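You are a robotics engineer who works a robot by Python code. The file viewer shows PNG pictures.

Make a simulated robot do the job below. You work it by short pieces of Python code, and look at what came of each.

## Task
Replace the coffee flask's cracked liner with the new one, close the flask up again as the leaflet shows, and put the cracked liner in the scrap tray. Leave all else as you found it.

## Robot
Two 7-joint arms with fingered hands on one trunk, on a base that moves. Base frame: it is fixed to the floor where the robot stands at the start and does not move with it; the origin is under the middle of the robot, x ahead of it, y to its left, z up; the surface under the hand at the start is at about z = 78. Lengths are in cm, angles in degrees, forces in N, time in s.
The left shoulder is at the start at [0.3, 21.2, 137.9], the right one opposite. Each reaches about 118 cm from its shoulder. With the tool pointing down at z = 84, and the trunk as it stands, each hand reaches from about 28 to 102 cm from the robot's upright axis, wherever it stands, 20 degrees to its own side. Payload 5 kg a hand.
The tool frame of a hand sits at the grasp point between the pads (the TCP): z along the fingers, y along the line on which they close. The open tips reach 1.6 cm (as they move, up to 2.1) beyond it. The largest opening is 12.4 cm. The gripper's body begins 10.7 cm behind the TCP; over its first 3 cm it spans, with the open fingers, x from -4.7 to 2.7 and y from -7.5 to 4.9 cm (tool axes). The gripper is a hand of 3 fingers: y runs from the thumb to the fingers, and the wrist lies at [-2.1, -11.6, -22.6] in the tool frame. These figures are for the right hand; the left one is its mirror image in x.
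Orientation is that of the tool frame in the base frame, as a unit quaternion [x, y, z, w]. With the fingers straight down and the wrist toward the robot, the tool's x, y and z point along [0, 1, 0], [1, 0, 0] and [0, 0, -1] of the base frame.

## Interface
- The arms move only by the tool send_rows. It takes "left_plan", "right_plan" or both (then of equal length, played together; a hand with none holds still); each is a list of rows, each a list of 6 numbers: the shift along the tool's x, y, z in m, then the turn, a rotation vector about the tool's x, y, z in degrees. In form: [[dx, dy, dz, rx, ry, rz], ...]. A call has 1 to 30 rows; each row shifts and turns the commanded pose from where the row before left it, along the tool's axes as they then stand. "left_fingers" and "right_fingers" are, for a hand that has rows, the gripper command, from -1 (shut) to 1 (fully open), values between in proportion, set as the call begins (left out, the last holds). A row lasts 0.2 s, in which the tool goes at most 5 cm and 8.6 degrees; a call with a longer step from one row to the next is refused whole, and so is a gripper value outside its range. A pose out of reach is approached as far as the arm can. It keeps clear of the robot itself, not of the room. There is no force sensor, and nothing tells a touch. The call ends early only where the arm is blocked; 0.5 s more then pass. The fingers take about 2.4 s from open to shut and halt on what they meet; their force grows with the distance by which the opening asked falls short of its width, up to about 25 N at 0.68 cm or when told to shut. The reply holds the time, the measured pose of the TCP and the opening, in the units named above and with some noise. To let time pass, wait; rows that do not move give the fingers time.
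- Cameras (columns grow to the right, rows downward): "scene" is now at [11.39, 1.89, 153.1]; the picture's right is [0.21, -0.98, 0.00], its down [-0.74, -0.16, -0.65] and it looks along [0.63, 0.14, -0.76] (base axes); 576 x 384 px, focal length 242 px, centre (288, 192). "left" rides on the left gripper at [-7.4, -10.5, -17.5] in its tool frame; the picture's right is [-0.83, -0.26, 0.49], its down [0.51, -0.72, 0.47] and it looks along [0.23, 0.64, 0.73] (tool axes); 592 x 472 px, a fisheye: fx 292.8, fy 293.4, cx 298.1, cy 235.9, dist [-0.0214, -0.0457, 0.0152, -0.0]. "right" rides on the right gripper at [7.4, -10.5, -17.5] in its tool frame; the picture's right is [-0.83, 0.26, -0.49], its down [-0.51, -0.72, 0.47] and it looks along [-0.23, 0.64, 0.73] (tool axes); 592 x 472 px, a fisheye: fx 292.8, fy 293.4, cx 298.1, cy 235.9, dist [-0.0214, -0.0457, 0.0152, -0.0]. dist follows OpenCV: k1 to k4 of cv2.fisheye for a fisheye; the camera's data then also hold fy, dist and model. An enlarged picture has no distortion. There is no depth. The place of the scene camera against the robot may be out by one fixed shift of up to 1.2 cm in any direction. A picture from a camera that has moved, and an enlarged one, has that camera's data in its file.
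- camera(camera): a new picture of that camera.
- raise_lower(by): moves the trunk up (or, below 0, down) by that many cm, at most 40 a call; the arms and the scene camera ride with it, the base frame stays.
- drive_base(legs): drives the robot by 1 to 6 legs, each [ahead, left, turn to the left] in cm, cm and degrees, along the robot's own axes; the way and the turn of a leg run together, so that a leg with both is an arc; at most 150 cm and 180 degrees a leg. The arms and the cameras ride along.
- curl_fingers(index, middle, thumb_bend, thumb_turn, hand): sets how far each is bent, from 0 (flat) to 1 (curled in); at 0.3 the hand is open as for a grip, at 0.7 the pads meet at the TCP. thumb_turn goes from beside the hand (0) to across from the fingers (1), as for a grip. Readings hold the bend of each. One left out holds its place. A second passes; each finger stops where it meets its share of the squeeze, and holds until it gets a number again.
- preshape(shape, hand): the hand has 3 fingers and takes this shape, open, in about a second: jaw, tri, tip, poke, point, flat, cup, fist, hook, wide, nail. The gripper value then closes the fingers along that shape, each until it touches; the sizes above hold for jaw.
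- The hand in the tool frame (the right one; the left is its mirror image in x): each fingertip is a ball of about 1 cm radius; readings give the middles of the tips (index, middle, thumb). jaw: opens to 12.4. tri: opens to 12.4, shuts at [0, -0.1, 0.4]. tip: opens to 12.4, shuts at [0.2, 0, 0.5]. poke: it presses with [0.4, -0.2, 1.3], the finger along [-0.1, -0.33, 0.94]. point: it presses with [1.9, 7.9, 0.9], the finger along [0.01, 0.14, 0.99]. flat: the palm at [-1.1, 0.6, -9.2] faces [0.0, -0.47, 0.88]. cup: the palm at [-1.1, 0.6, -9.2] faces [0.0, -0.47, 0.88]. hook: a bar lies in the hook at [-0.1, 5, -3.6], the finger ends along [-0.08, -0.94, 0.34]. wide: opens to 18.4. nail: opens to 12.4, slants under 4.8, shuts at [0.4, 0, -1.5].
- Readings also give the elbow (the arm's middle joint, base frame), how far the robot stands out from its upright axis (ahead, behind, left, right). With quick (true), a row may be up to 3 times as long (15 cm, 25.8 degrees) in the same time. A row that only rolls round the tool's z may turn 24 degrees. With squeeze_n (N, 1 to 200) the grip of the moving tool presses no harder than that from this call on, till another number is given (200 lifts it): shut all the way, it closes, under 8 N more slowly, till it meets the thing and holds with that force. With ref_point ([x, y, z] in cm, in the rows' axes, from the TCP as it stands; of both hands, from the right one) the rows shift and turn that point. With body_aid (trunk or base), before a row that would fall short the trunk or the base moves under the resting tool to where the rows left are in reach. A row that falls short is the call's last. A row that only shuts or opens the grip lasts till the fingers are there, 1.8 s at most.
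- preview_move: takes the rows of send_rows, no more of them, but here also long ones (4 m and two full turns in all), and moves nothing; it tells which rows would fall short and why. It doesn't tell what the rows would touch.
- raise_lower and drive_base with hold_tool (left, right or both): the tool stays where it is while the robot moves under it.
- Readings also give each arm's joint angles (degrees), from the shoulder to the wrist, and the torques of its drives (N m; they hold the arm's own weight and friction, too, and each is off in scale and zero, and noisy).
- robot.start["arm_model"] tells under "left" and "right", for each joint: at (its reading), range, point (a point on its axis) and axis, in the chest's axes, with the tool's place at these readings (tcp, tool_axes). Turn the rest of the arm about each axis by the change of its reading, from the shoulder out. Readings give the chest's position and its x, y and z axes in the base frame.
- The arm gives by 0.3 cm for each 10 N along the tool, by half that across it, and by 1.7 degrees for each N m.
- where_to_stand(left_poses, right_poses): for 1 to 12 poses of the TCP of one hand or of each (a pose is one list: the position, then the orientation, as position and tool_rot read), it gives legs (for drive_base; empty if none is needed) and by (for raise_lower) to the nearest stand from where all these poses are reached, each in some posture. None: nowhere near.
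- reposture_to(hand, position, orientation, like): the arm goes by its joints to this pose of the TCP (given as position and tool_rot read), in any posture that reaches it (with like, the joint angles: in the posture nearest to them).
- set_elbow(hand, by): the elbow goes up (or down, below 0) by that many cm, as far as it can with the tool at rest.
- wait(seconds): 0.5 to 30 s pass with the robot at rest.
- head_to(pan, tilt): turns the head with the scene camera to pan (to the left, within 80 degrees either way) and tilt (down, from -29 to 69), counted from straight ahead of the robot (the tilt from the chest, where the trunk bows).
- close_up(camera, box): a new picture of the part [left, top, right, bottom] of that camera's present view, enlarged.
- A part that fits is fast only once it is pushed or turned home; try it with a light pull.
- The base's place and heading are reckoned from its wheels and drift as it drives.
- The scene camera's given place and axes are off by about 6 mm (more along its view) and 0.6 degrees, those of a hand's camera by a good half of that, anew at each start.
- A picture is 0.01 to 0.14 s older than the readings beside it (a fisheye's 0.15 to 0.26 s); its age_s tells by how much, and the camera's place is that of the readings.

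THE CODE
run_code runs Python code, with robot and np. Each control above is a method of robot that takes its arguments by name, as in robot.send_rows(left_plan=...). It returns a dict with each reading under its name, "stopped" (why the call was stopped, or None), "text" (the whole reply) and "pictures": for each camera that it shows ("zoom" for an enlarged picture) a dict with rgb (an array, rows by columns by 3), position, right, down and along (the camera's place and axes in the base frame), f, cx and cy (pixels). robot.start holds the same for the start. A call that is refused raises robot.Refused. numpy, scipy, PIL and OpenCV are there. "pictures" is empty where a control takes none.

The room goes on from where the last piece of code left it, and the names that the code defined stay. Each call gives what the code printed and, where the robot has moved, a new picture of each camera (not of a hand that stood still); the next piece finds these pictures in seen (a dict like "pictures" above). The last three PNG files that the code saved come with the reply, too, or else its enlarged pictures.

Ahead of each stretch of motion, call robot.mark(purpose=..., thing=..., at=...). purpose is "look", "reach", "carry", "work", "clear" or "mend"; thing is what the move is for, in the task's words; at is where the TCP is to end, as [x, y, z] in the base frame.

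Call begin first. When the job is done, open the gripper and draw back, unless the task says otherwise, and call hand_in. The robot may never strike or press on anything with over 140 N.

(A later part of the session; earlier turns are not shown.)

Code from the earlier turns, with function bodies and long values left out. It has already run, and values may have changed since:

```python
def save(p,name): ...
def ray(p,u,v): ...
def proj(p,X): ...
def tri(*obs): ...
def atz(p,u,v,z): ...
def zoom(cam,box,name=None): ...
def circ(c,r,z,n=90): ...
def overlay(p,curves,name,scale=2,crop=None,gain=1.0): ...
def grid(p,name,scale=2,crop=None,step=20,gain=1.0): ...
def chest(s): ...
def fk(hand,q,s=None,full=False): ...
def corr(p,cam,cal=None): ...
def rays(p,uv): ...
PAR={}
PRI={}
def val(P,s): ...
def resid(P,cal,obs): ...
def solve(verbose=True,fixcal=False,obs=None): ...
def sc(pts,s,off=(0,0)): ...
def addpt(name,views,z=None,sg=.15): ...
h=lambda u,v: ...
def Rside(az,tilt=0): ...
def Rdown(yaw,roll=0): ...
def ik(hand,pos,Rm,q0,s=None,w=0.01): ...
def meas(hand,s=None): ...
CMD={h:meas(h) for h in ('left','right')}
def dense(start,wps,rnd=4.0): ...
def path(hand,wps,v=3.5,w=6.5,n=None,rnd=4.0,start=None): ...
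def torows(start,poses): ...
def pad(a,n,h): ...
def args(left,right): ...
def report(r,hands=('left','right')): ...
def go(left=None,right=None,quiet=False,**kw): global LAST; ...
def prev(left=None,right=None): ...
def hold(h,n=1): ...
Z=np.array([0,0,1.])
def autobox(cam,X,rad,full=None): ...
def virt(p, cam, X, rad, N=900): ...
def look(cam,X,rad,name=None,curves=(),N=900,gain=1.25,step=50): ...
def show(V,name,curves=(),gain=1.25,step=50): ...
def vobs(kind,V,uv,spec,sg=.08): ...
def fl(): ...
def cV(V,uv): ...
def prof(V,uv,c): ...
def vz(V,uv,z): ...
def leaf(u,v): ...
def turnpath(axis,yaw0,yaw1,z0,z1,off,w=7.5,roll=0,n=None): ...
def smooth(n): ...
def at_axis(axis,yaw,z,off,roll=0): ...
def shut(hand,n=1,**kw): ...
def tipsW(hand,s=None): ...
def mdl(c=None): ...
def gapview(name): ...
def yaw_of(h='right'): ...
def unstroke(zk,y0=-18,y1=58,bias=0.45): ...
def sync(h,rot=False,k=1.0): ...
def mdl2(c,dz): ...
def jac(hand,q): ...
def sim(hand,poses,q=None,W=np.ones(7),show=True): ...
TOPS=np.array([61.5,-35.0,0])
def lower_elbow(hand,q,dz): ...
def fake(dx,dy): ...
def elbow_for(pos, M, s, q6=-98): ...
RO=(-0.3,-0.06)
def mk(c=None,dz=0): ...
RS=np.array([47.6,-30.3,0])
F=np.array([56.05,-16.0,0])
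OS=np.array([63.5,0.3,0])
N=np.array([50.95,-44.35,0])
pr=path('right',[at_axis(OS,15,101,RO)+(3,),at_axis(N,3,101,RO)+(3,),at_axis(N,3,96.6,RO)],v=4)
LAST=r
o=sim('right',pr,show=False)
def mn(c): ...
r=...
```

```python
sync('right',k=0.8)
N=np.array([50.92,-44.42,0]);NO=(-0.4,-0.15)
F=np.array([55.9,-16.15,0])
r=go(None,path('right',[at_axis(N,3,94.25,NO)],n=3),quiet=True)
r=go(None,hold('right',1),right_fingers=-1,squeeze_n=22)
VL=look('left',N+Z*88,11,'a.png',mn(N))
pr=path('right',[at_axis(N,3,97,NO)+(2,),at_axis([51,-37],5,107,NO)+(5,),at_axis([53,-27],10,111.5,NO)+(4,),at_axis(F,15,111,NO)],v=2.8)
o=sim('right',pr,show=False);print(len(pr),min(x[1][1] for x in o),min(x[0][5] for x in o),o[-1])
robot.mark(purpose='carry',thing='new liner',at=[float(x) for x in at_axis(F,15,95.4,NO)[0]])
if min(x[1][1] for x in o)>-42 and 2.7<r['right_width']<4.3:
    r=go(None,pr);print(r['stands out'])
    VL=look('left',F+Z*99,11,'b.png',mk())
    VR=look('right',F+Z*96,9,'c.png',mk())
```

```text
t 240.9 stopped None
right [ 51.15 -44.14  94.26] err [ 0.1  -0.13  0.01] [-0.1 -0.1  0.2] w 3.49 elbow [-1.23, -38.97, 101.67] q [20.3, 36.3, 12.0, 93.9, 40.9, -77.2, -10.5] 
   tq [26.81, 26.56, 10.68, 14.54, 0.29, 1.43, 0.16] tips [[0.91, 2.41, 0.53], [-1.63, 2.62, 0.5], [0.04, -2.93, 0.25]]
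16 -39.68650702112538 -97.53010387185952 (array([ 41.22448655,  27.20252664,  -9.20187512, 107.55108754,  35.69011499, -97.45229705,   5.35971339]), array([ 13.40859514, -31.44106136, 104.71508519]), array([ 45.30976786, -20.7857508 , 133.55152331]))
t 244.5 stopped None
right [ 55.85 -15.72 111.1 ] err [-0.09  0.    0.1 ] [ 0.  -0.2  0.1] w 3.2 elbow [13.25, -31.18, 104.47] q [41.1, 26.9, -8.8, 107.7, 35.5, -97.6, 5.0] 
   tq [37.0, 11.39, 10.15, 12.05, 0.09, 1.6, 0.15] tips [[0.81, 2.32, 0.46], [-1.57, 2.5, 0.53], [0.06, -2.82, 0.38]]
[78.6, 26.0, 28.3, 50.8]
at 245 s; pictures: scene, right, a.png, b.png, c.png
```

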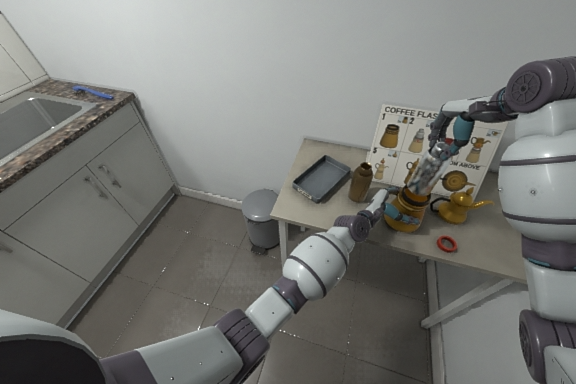

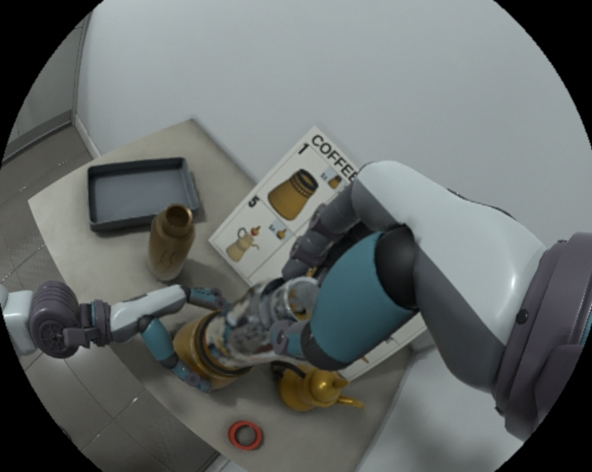

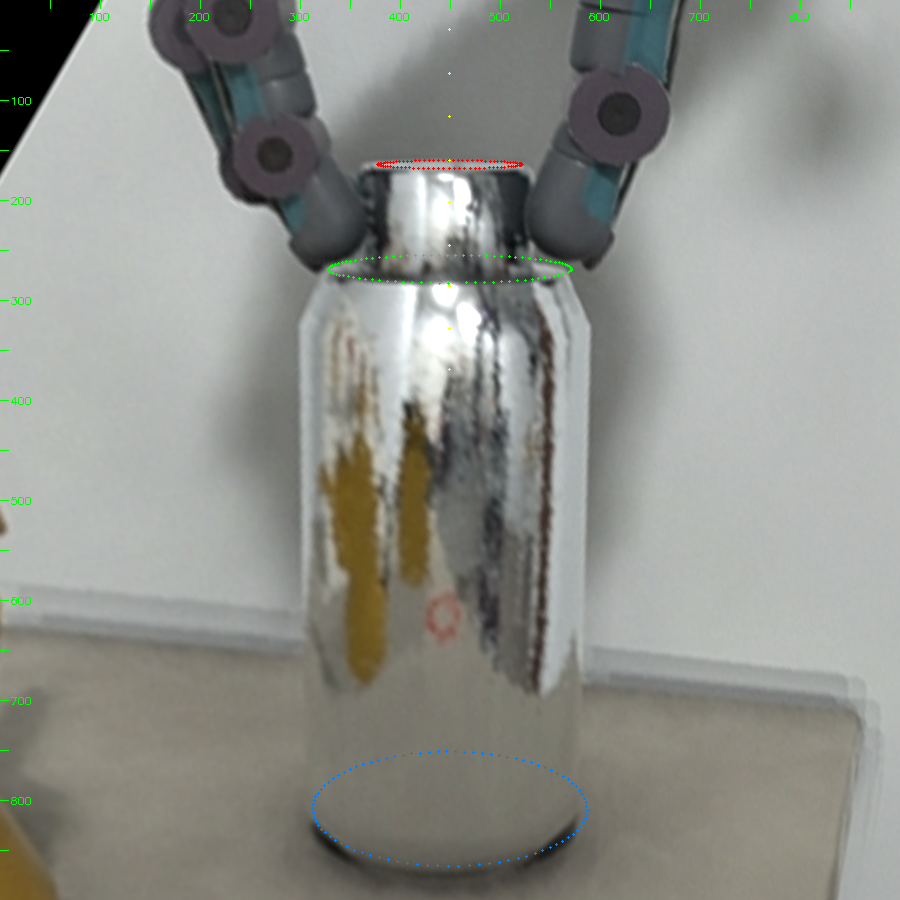

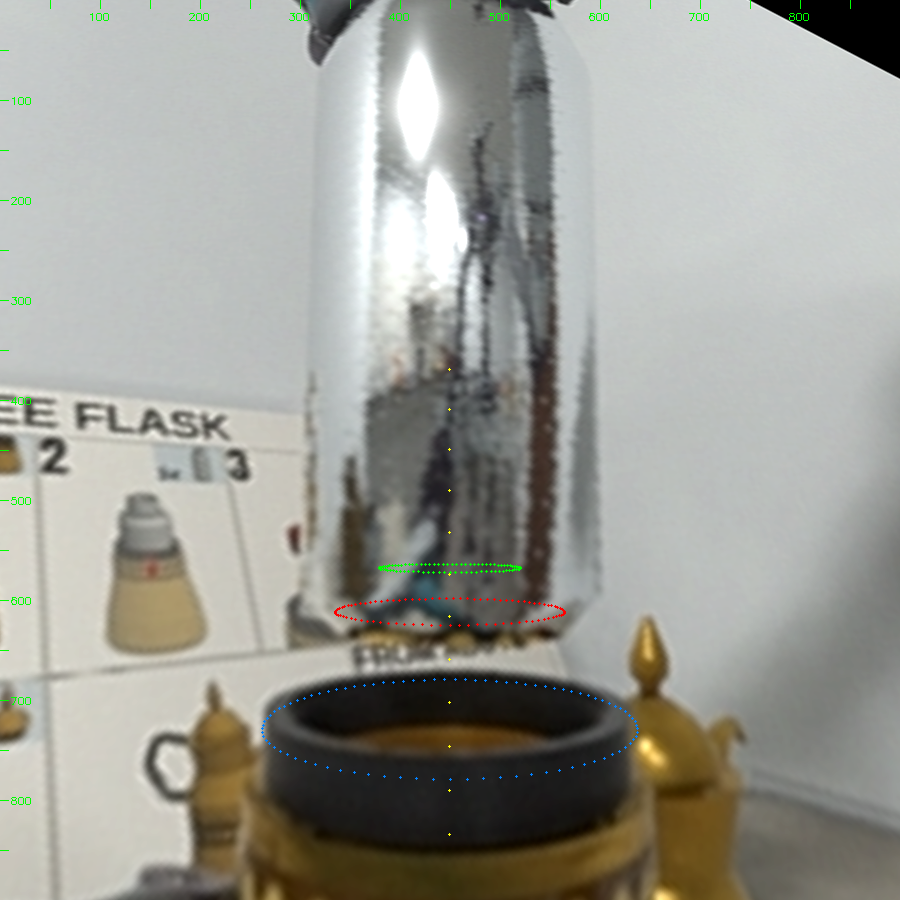

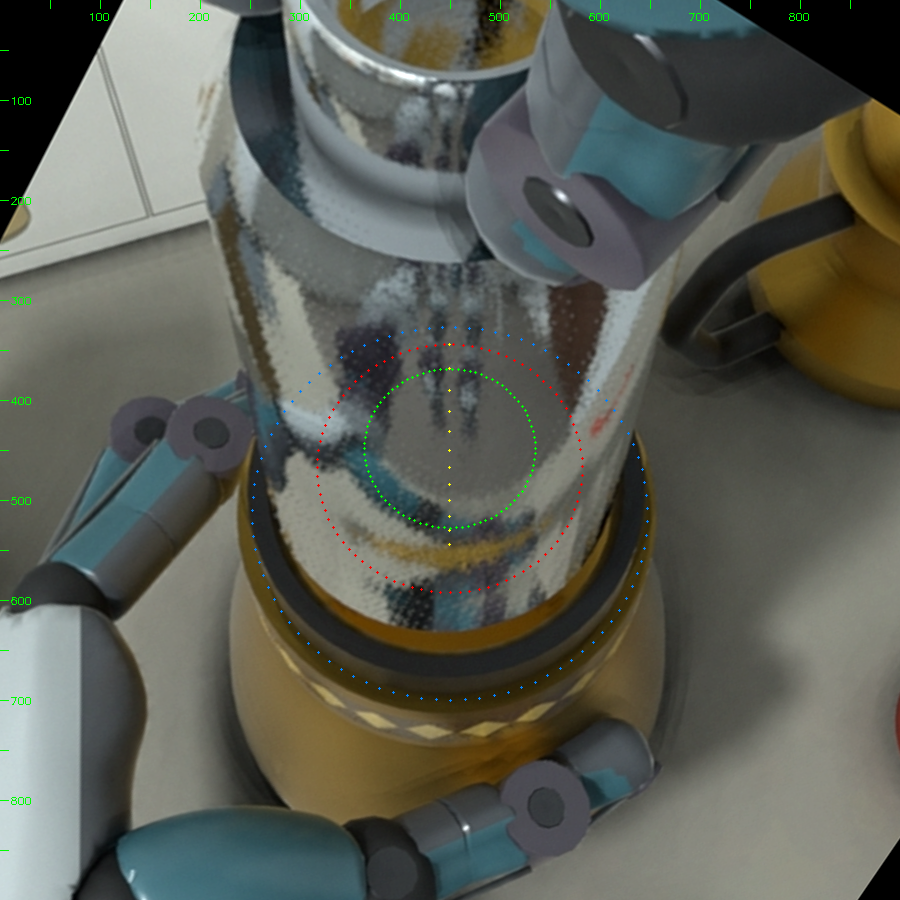

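```python
F=np.array([56.03,-16.27,0])
robot.mark(purpose='carry',thing='new liner',at=[float(x) for x in at_axis(F,15,95.4,NO)[0]])
r=go(None,path('right',[at_axis(F,15,110,NO)+(.3,),at_axis(F,15,107,NO)],v=1.2))
if abs(r['right_position'][2]-107)<.3:
    r=go(None,path('right',[at_axis(F,15,96.2,NO)],v=2));report(r,['left'])
VL=look('left',F+Z*95,7,'a.png',mk())
```

```text
t 246.1 stopped None
right [ 56.08 -15.77 107.04] err [0.01 0.07 0.04] [ 0.1 -0.2  0.1] w 3.16 elbow [11.5, -31.09, 103.17] q [37.6, 26.9, -9.0, 106.9, 34.4, -93.5, 4.1] 
   tq [36.19, 11.98, 9.79, 13.68, 0.12, 1.45, 0.22] tips [[0.93, 2.19, 0.36], [-1.57, 2.5, 0.53], [0.01, -2.93, 0.27]]
t 248.1 stopped None
right [ 55.87 -15.95  96.17] err [-0.2  -0.11 -0.03] [ 0.1 -0.2  0.1] w 3.15 elbow [6.44, -30.51, 99.63] q [29.8, 26.2, -10.0, 102.9, 31.6, -82.3, 1.4] 
   tq [33.54, 12.42, 9.95, 15.45, 0.08, 1.58, 0.22] tips [[0.93, 2.19, 0.36], [-1.57, 2.5, 0.53], [0.01, -2.93, 0.27]]
t 248.1 stopped None
left [ 56.1  -16.9   85.11] err [ 0.11  0.02 -0.11] [ 0.1 -0.1 -0.1] w 10.04 elbow [3.49, 25.96, 93.37] q [24.0, -5.2, -31.9, 71.4, 48.2, -14.7, 36.2] 
   tq [26.14, -17.89, -0.85, 17.44, -0.2, 0.95, 0.0] tips [[-0.98, 5.8, 0.56], [1.44, 6.48, 0.52], [-0.1, -5.8, 0.34]]
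at 248 s; pictures: scene, right, a.png
```

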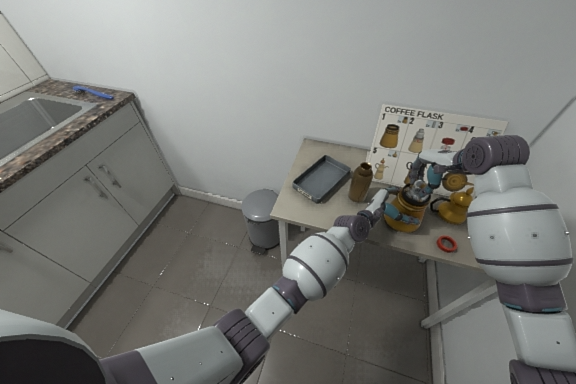

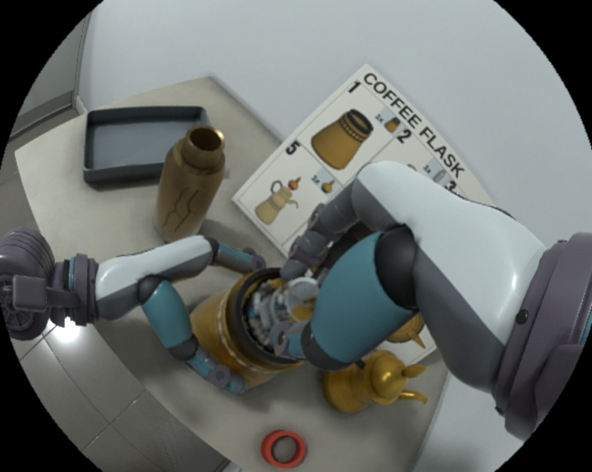

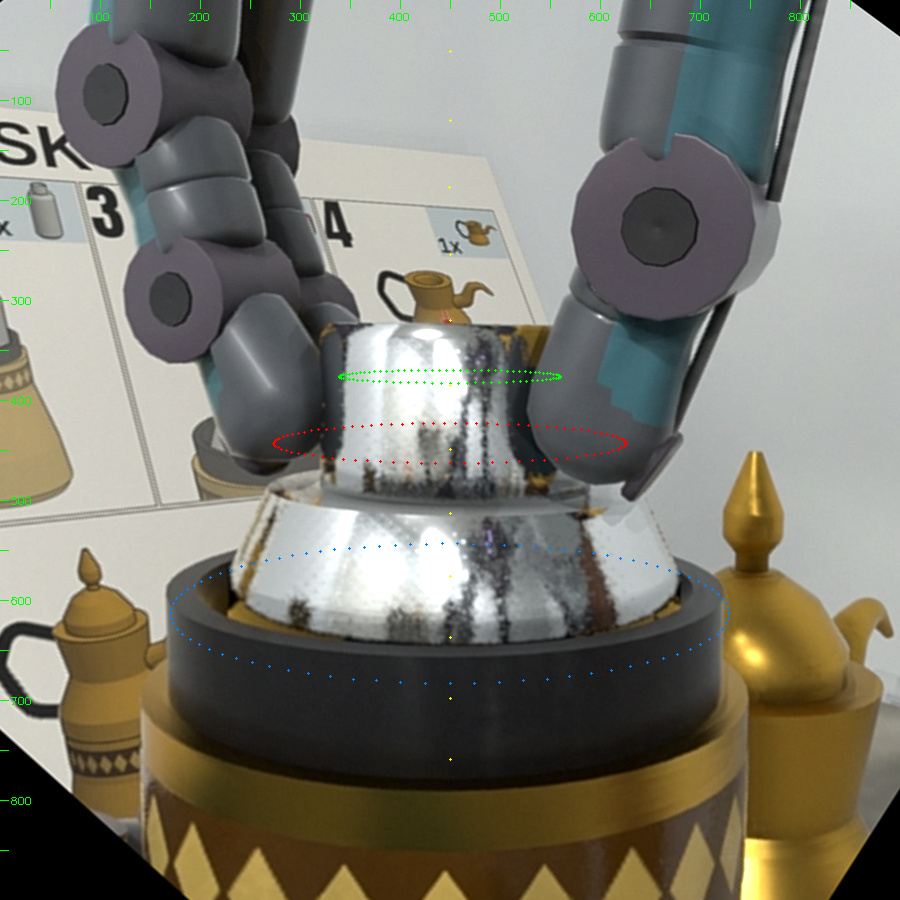

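```python
F=np.array([56.13,-16.18,0])
robot.mark(purpose='work',thing='new liner',at=[float(x) for x in at_axis(F,15,95.3,NO)[0]])
r=go(None,path('right',[at_axis(F,15,95.1,NO)],n=4));report(r,['left'])
VL=look('left',F+Z*95,7,'a.png',mk())
VR=look('right',F+Z*94,7,'b.png',mk())
VG=look('right',RS+Z*79,6,'c.png',[circ(RS,2.71,79.6)])
```

```text
t 249.3 stopped None
right [ 56.11 -15.68  95.48] err [-0.06  0.07  0.38] [ 0.1 -0.2  0.1] w 3.25 elbow [6.13, -30.37, 99.2] q [29.5, 25.9, -10.3, 102.2, 31.2, -81.4, 1.3] 
   tq [29.54, 12.97, 8.61, 13.05, -0.07, 0.88, 0.15] tips [[0.8, 2.29, 0.38], [-1.57, 2.5, 0.53], [0.04, -2.85, 0.34]]
t 249.3 stopped None
left [ 56.1 -16.9  85.1] err [ 0.11  0.02 -0.12] [-0.1 -0.  -0.1] w 10.04 elbow [3.49, 25.96, 93.37] q [24.0, -5.2, -32.0, 71.2, 48.4, -14.6, 36.1] 
   tq [23.77, -17.24, -0.69, 17.21, -0.44, 0.78, 0.05] tips [[-0.98, 5.8, 0.56], [1.44, 6.48, 0.52], [-0.1, -5.8, 0.34]]
at 249 s; pictures: scene, right, a.png, b.png, c.png
```

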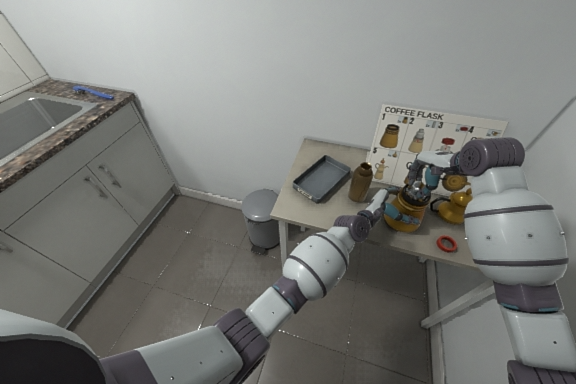

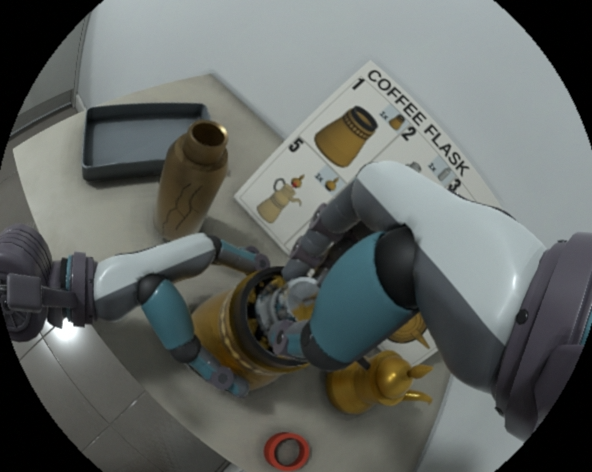

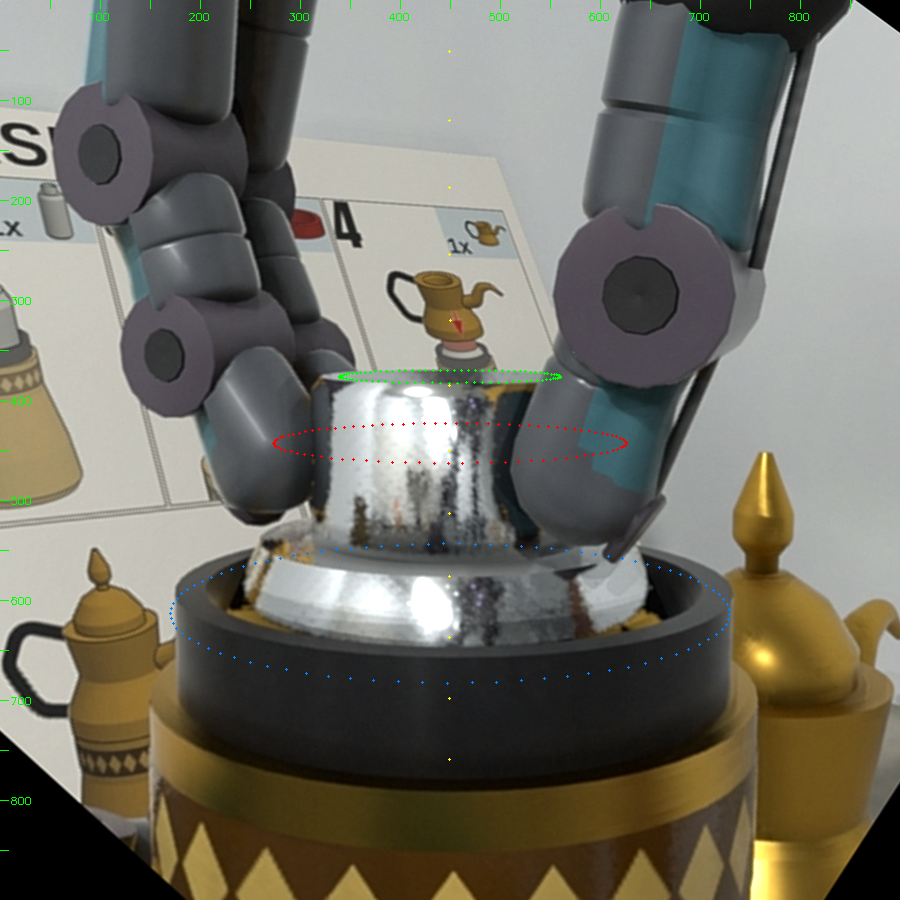

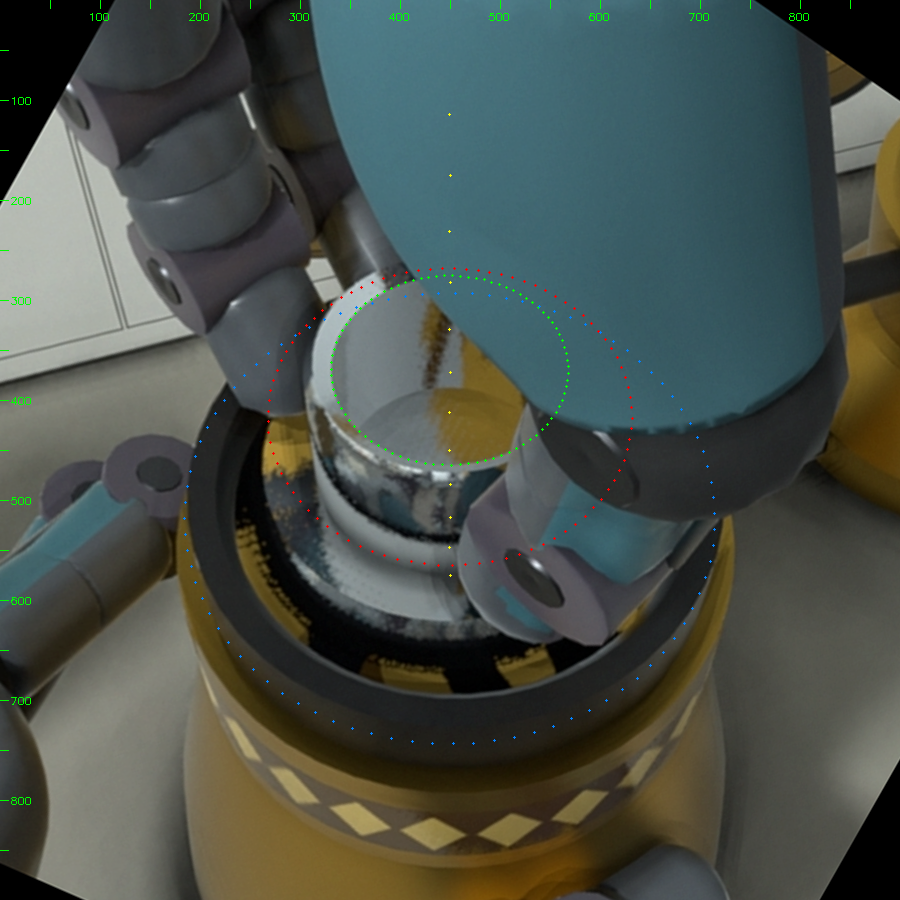

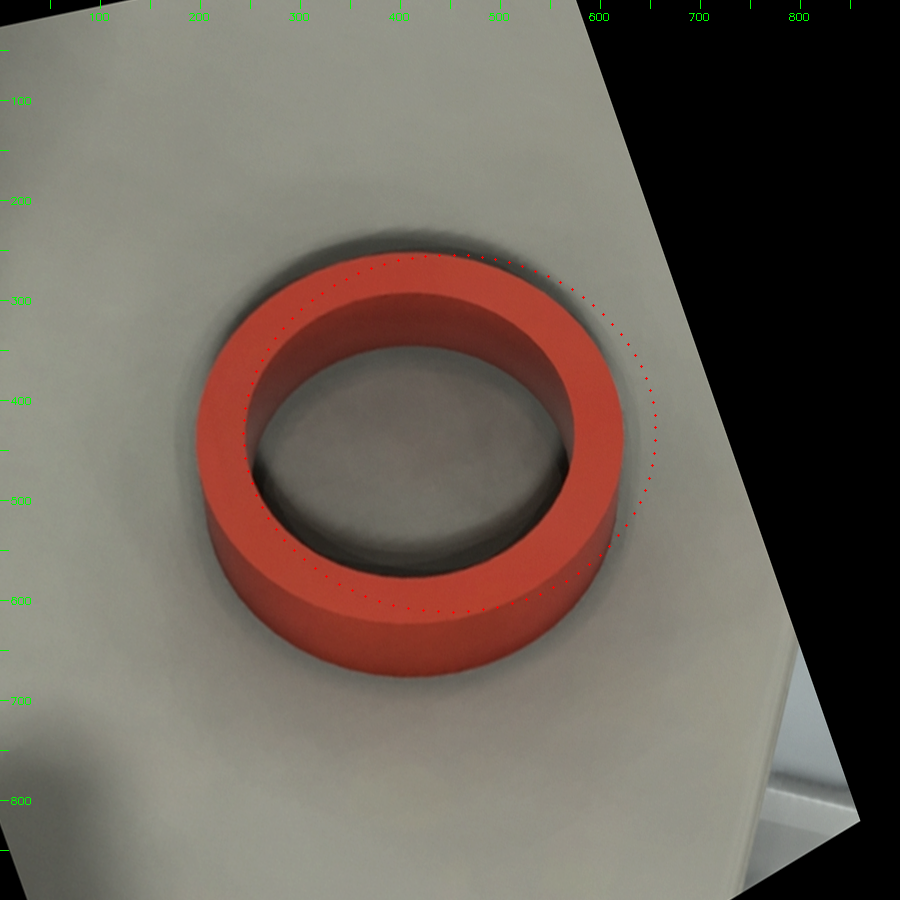

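```python
robot.mark(purpose='clear',thing='new liner',at=[float(x) for x in at_axis(F,15,99,NO)[0]])
r=go(None,[at_axis(F,15,95.4,NO)]*3,right_fingers=0.3,quiet=True)
RS=np.array([48.05,-30.05,0])
pr=path('right',[at_axis(F,15,100,RO)+(2,),at_axis(RS,15,98,RO)+(7,),at_axis(RS,15,82,RO)],v=3.6)
robot.mark(purpose='reach',thing='red sealing ring',at=[float(x) for x in at_axis(RS,15,79.65,RO)[0]])
r=go(None,pr);print(r['stands out'])
VL=look('left',F+Z*95,7,'a.png',mk())
VR=look('right',RS+Z*79.6,7,'b.png',[circ(RS,2.71,79.6)])
VG=look('left',RS+Z*80,7,'c.png',[circ(RS,2.71,79.6)])
print(proj(VR,tipsW('right')).round(),proj(VG,tipsW('right')).round())
```

```text
t 253.3 stopped None
right [ 47.9  -29.59  82.1 ] err [-0.13  0.15  0.1 ] [ 0.2 -0.1  0.1] w 7.85 elbow [-6.45, -34.63, 97.25] q [11.9, 31.0, 2.2, 98.3, 39.9, -67.1, -13.4] 
   tq [22.95, 20.24, 10.04, 15.7, 0.32, 1.37, 0.19] tips [[0.96, 4.9, 0.51], [-1.51, 5.01, 0.54], [-0.04, -5.14, 0.39]]
[78.6, 26.0, 28.3, 55.3]
[[188. 215.]
 [316. 143.]
 [662. 648.]] [[118. 420.]
 [124. 338.]
 [794. 361.]]
at 253 s; pictures: scene, right, a.png, b.png, c.png
```

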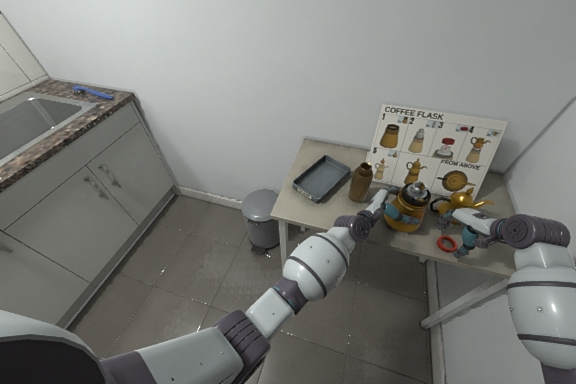

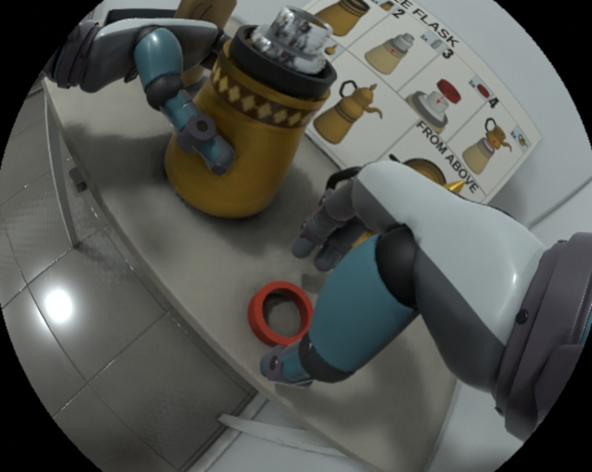

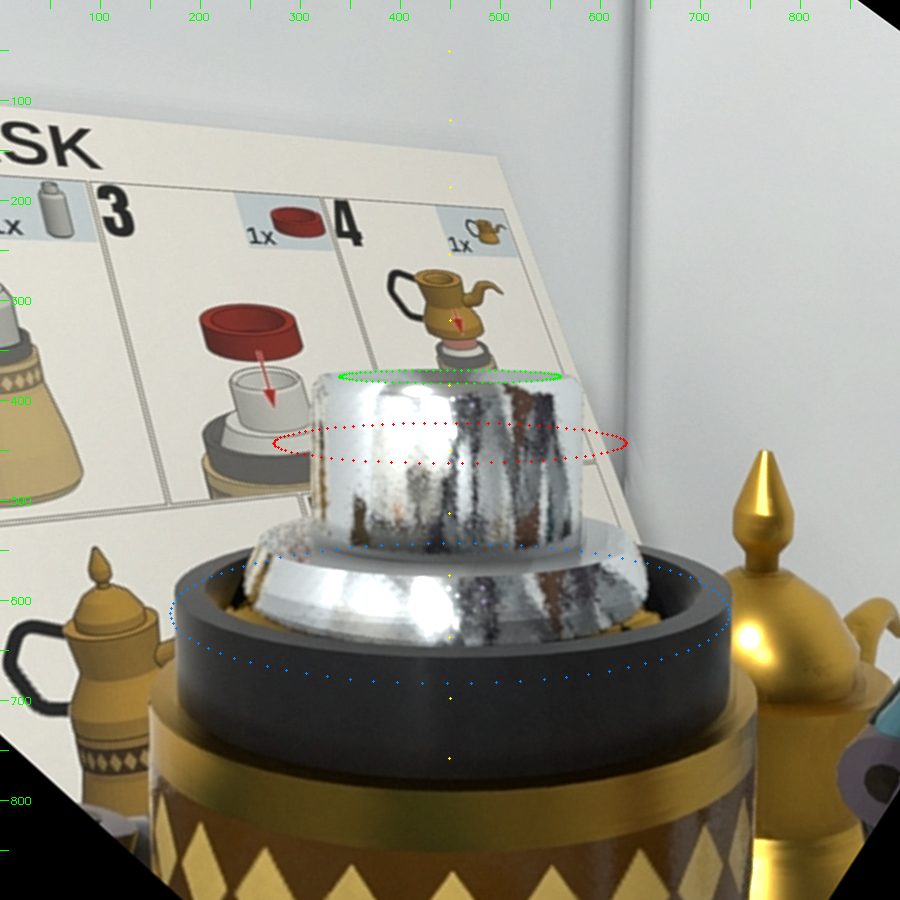

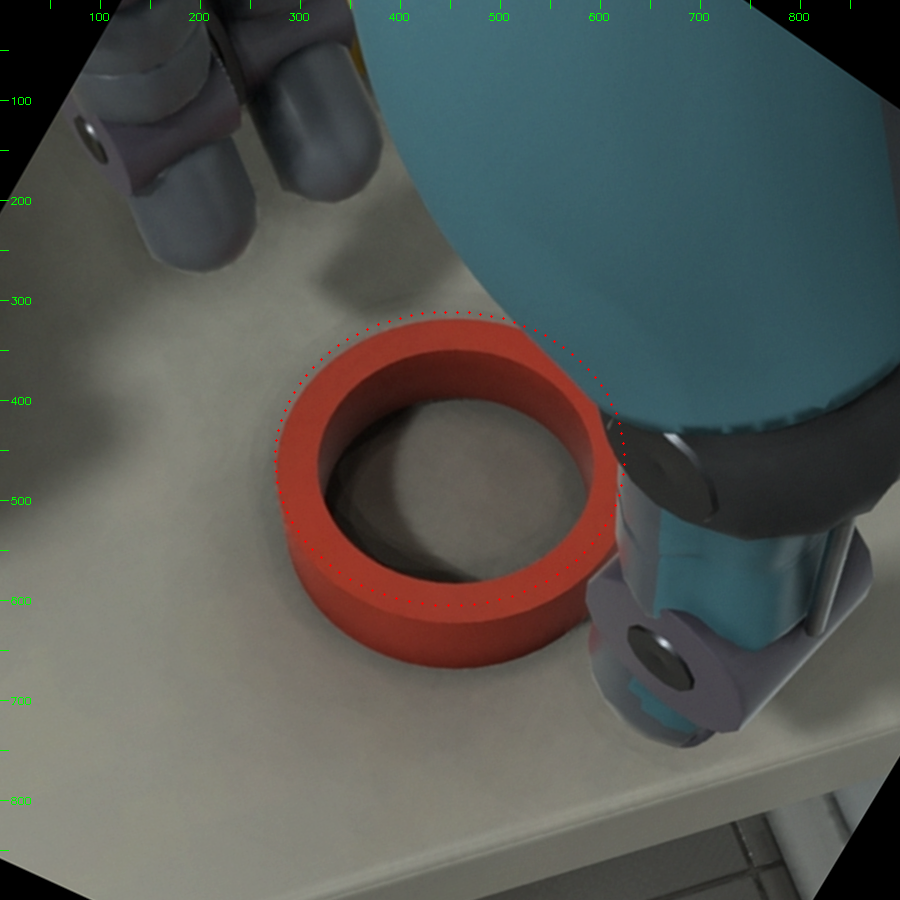

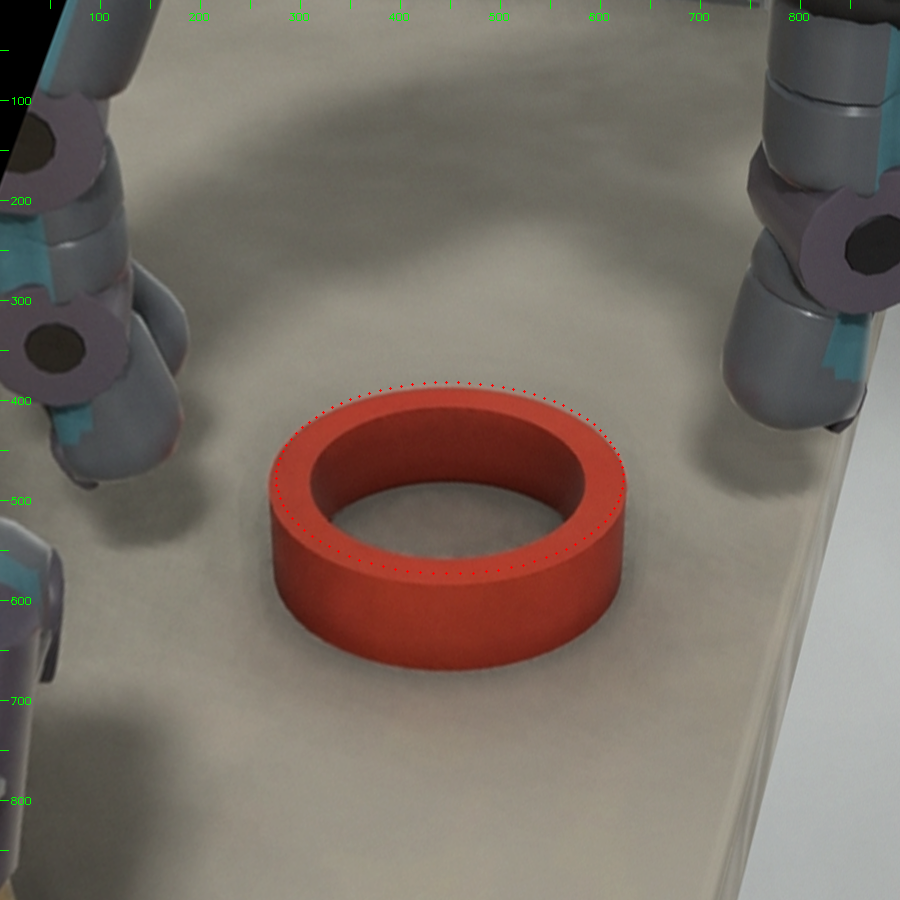

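```python
r=go(None,path('right',[at_axis(RS,15,79.6,RO)],n=3))
r=go(None,hold('right',1),right_fingers=-1,squeeze_n=15)
VG=look('left',RS+Z*80,7,'a.png',[circ(RS,2.71,79.6)])
F=np.array([56.1,-16.15,0])
pr=path('right',[at_axis(RS,15,98,RO)+(8,),at_axis(F,15,100,RO)+(1.5,),at_axis(F,15,98.3,RO)],v=3.2)
robot.mark(purpose='carry',thing='red sealing ring',at=[float(x) for x in at_axis(F,15,95.2,RO)[0]])
if 4<r['right_width']<5.5:
    r=go(None,pr)
    VL=look('left',F+Z*96,5,'b.png',mk())
    VR=look('right',F+Z*96.5,5,'c.png',mk())
```

```text
t 254.3 stopped None
right [ 47.9  -29.71  79.65] err [-0.13  0.03  0.05] [ 0.1 -0.2  0.1] w 7.85 elbow [-6.94, -34.32, 97.0] q [11.5, 30.2, 1.6, 95.9, 39.6, -64.4, -14.7] 
   tq [21.74, 20.66, 10.23, 15.04, 0.4, 1.23, 0.09] tips [[0.96, 4.9, 0.51], [-1.51, 5.01, 0.54], [-0.04, -5.14, 0.39]]
t 255.2 stopped None
right [ 47.87 -29.71  79.64] err [-0.16  0.03  0.04] [ 0.1 -0.2  0.1] w 6.07 elbow [-6.94, -34.32, 97.0] q [11.4, 30.2, 1.6, 95.9, 39.6, -64.4, -14.7] 
   tq [22.28, 20.62, 9.87, 15.11, 0.4, 1.03, 0.14] tips [[0.85, 3.78, 0.5], [-1.57, 4.07, 0.54], [-0.04, -4.1, 0.35]]
at 255 s; pictures: scene, right, a.png
```

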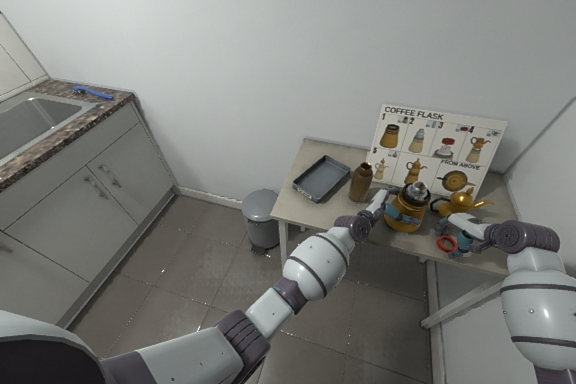

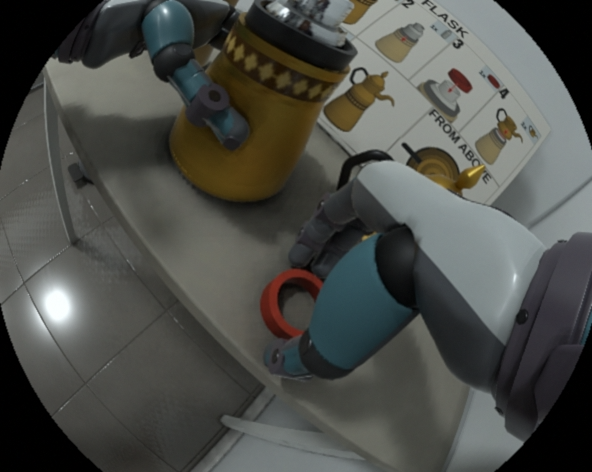

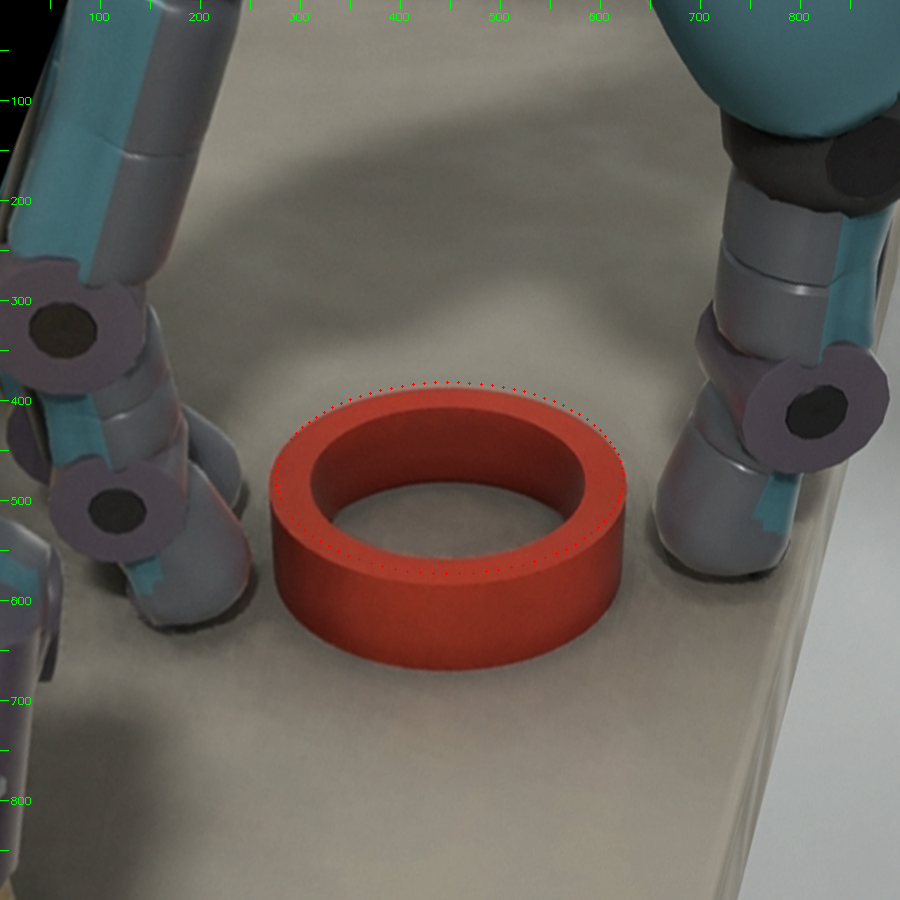

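```python
robot.mark(purpose='reach',thing='red sealing ring',at=[float(x) for x in CMD['right'][0]])
r=go(None,hold('right',2),right_fingers=-1)
VG=look('left',RS+Z*80,7,'a.png',[circ(RS,2.71,79.6)])
robot.mark(purpose='carry',thing='red sealing ring',at=[float(x) for x in at_axis(F,15,95.2,RO)[0]])
if 4<r['right_width']<5.4:
    r=go(None,pr)
    VL=look('left',F+Z*96,5,'b.png',mk())
    VR=look('right',F+Z*96.5,5,'c.png',mk())
```

```text
t 256.1 stopped None
right [ 47.87 -29.68  79.6 ] err [-0.16  0.06  0.  ] [ 0.1 -0.2  0.1] w 4.79 elbow [-6.94, -34.32, 97.0] q [11.4, 30.3, 1.6, 95.9, 39.6, -64.5, -14.6] 
   tq [22.71, 20.33, 9.62, 14.6, 0.37, 1.15, 0.15] tips [[0.9, 3.26, 0.52], [-1.55, 3.43, 0.51], [0.02, -3.49, 0.25]]
t 259.2 stopped None
right [ 56.01 -15.63  98.3 ] err [-0.07  0.21  0.  ] [ 0.2 -0.1  0.1] w 4.68 elbow [7.6, -30.59, 100.14] q [31.3, 26.0, -9.6, 103.7, 31.8, -84.8, 1.8] 
   tq [32.79, 12.79, 9.62, 14.23, 0.17, 1.43, 0.12] tips [[0.94, 3.08, 0.46], [-1.54, 3.33, 0.34], [-0.01, -3.59, 0.43]]
at 259 s; pictures: scene, right, a.png, b.png, c.png
```

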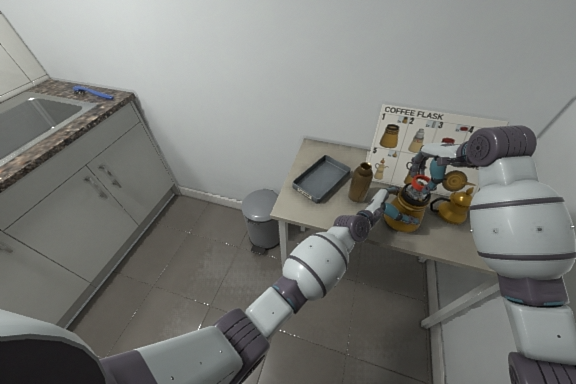

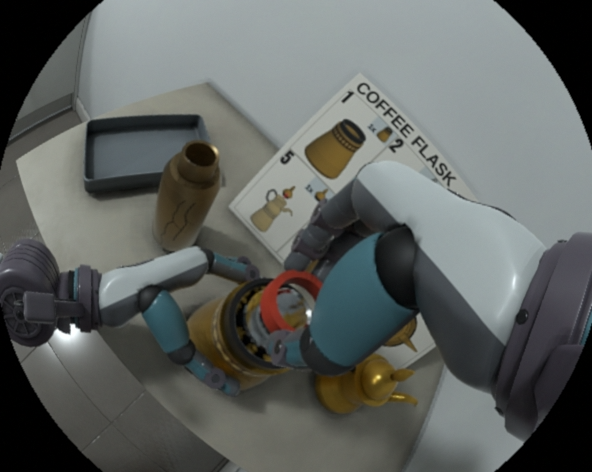

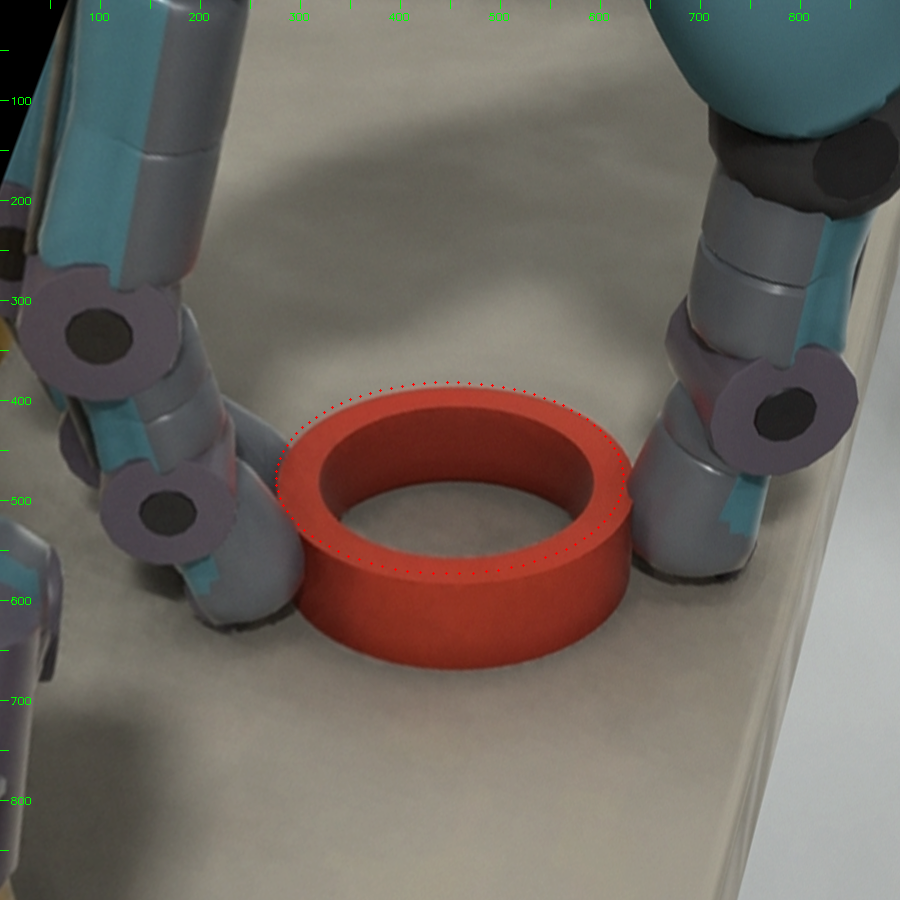

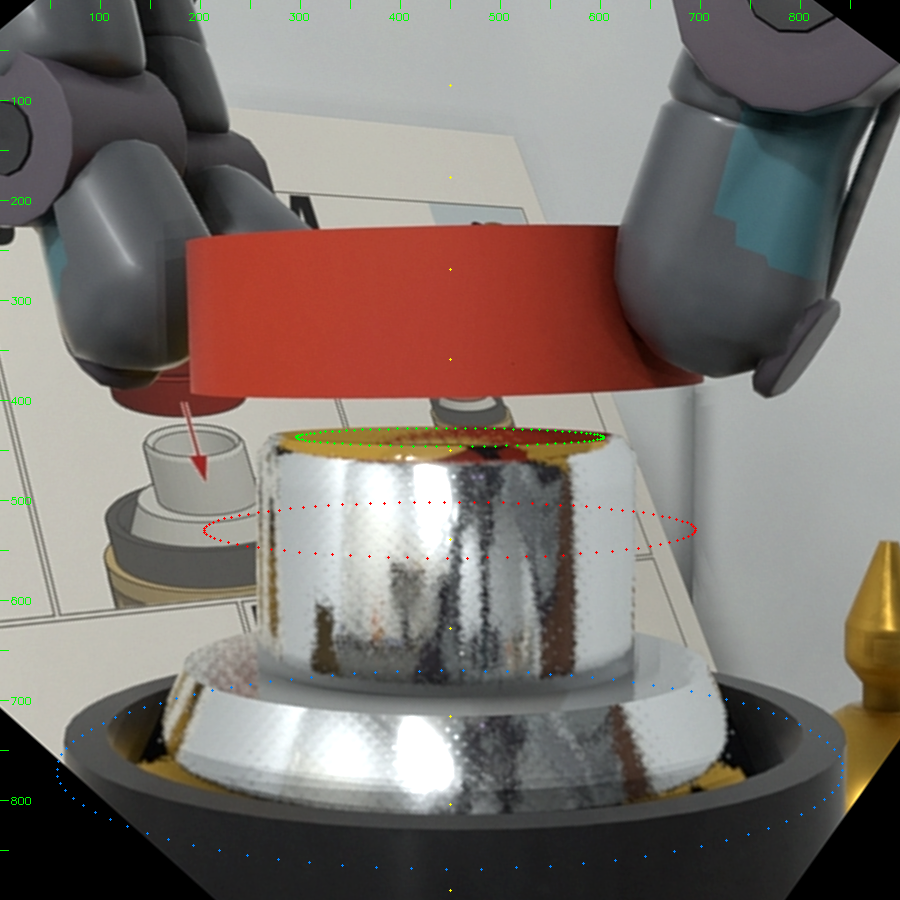

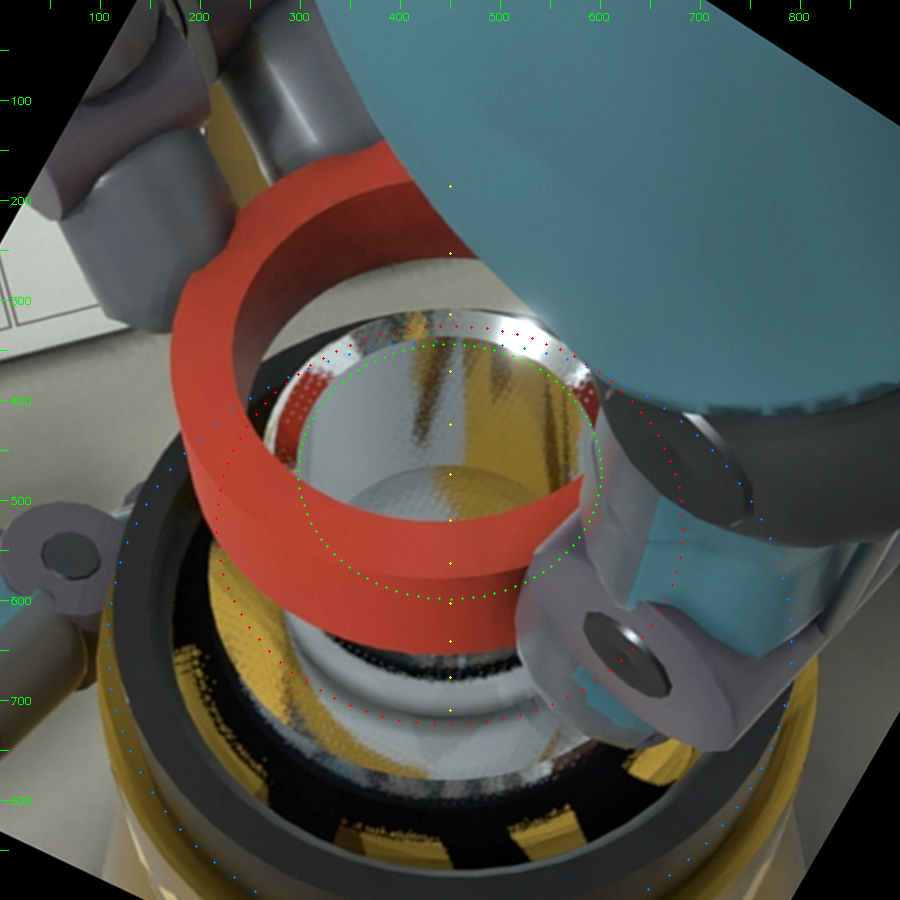

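```python
print(prof(VL,[(188,240),(191,392),(703,381),(262,447),(630,447)],F))
PAR.update(ax=56,ay=-16,bx=56,by=-16,ro=2.8,ri=2.15,no=2.09,zrb=96.65,zrt=98.3,znt=96.1)
PRI.update(zrb=(96.65,.05),zrt=(98.33,.05),znt=(96.08,.05))
o5=[vobs('cyl',VL,[(191,390),(703,380)],('ax','ay','ro'),.03),vobs('cyl',VL,[(257,520),(636,520)],('bx','by','no'),.03),
vobs('circ',VR,[(450,258),(350,281),(290,325)],('ax','ay','zrb','ri'),.04),vobs('circ',VR,[(447,655),(340,638),(260,595)],('ax','ay','zrb','ro'),.04),
vobs('circ',VR,[(233,360),(440,521),(300,478),(560,492),(330,203)],('ax','ay','zrt','ri'),.04),vobs('circ',VR,[(171,360),(440,579),(280,540),(300,165)],('ax','ay','zrt','ro'),.04),
vobs('circ',VR,[(450,340),(350,368),(560,372)],('bx','by','znt',1.72),.04),vobs('circ',VR,[(450,309),(330,346),(263,440)],('bx','by',('znt',-.12),'no'),.06),
vobs('circ',VR,[(450,718),(340,690)],('bx','by',('znt',-2.5),'no'),.08)]
solve(fixcal=True,obs=o5)
```

```text
[(2.85, 98.29), (2.84, 96.66), (2.77, 96.78), (2.08, 96.05), (1.99, 96.05)]
ax=56.30±0.03, ay=-16.21±0.03, bx=56.26±0.04, by=-16.23±0.03, no=2.13±0.02, ri=2.26±0.02, ro=2.89±0.02, znt=96.08±0.05, zrb=96.71±0.05, zrt=98.32±0.04
{'scene': [0.32, 0.26, 0.32, 0.52, -0.69, 0.34], 'right': [0.26, -0.38, -0.24, 0.19, 0.22, -0.27], 'left': [0.21, 0.17, -0.68, 0.09, -0.47, 0.09]}
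rms cm [0.08, 0.01, 0.04, 0.03, 0.03, 0.03, 0.04, 0.05, 0.06]
at 259 s; pictures: none, as the robot has not moved
```

```python
robot.mark(purpose='work',thing='red sealing ring',at=[float(x) for x in at_axis(F,15,95.15,RO)[0]])
r=go(None,path('right',[at_axis(F,15,97.0,RO)],n=3))
if abs(r['right_position'][2]-97.0)<.22:
    r=go(None,path('right',[at_axis(F,15,94.95,RO)],n=4))
VL=look('left',F+Z*95,7,'a.png',mk())
VT=look('right',TOPS+Z*86,9,'b.png',[circ(TOPS,3.9,86.55),np.array([[TOPS[0],TOPS[1],z] for z in range(86,95)])])
VTL=look('left',TOPS+Z*89,6,'c.png',[circ(TOPS,3.9,86.55),np.array([[TOPS[0],TOPS[1],z] for z in range(86,95)])])
```

```text
t 260.0 stopped None
right [ 56.   -15.69  97.  ] err [-0.08  0.15  0.  ] [ 0.2 -0.1  0.1] w 4.68 elbow [6.9, -30.16, 99.82] q [30.4, 25.9, -9.7, 103.2, 31.5, -83.4, 1.4] 
   tq [32.88, 12.06, 9.47, 14.51, 0.02, 1.36, 0.14] tips [[0.94, 3.08, 0.46], [-1.54, 3.33, 0.34], [-0.01, -3.59, 0.43]]
t 261.1 stopped None
right [ 56.13 -15.67  95.15] err [0.05 0.17 0.2 ] [ 0.1 -0.2  0. ] w 4.68 elbow [6.25, -30.58, 98.95] q [29.3, 25.7, -10.0, 102.2, 31.1, -81.3, 1.0] 
   tq [29.33, 12.2, 8.4, 13.06, 0.07, 0.92, 0.07] tips [[0.94, 3.08, 0.46], [-1.54, 3.33, 0.34], [-0.03, -3.63, 0.31]]
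at 261 s; pictures: scene, right, a.png, b.png, c.png
```

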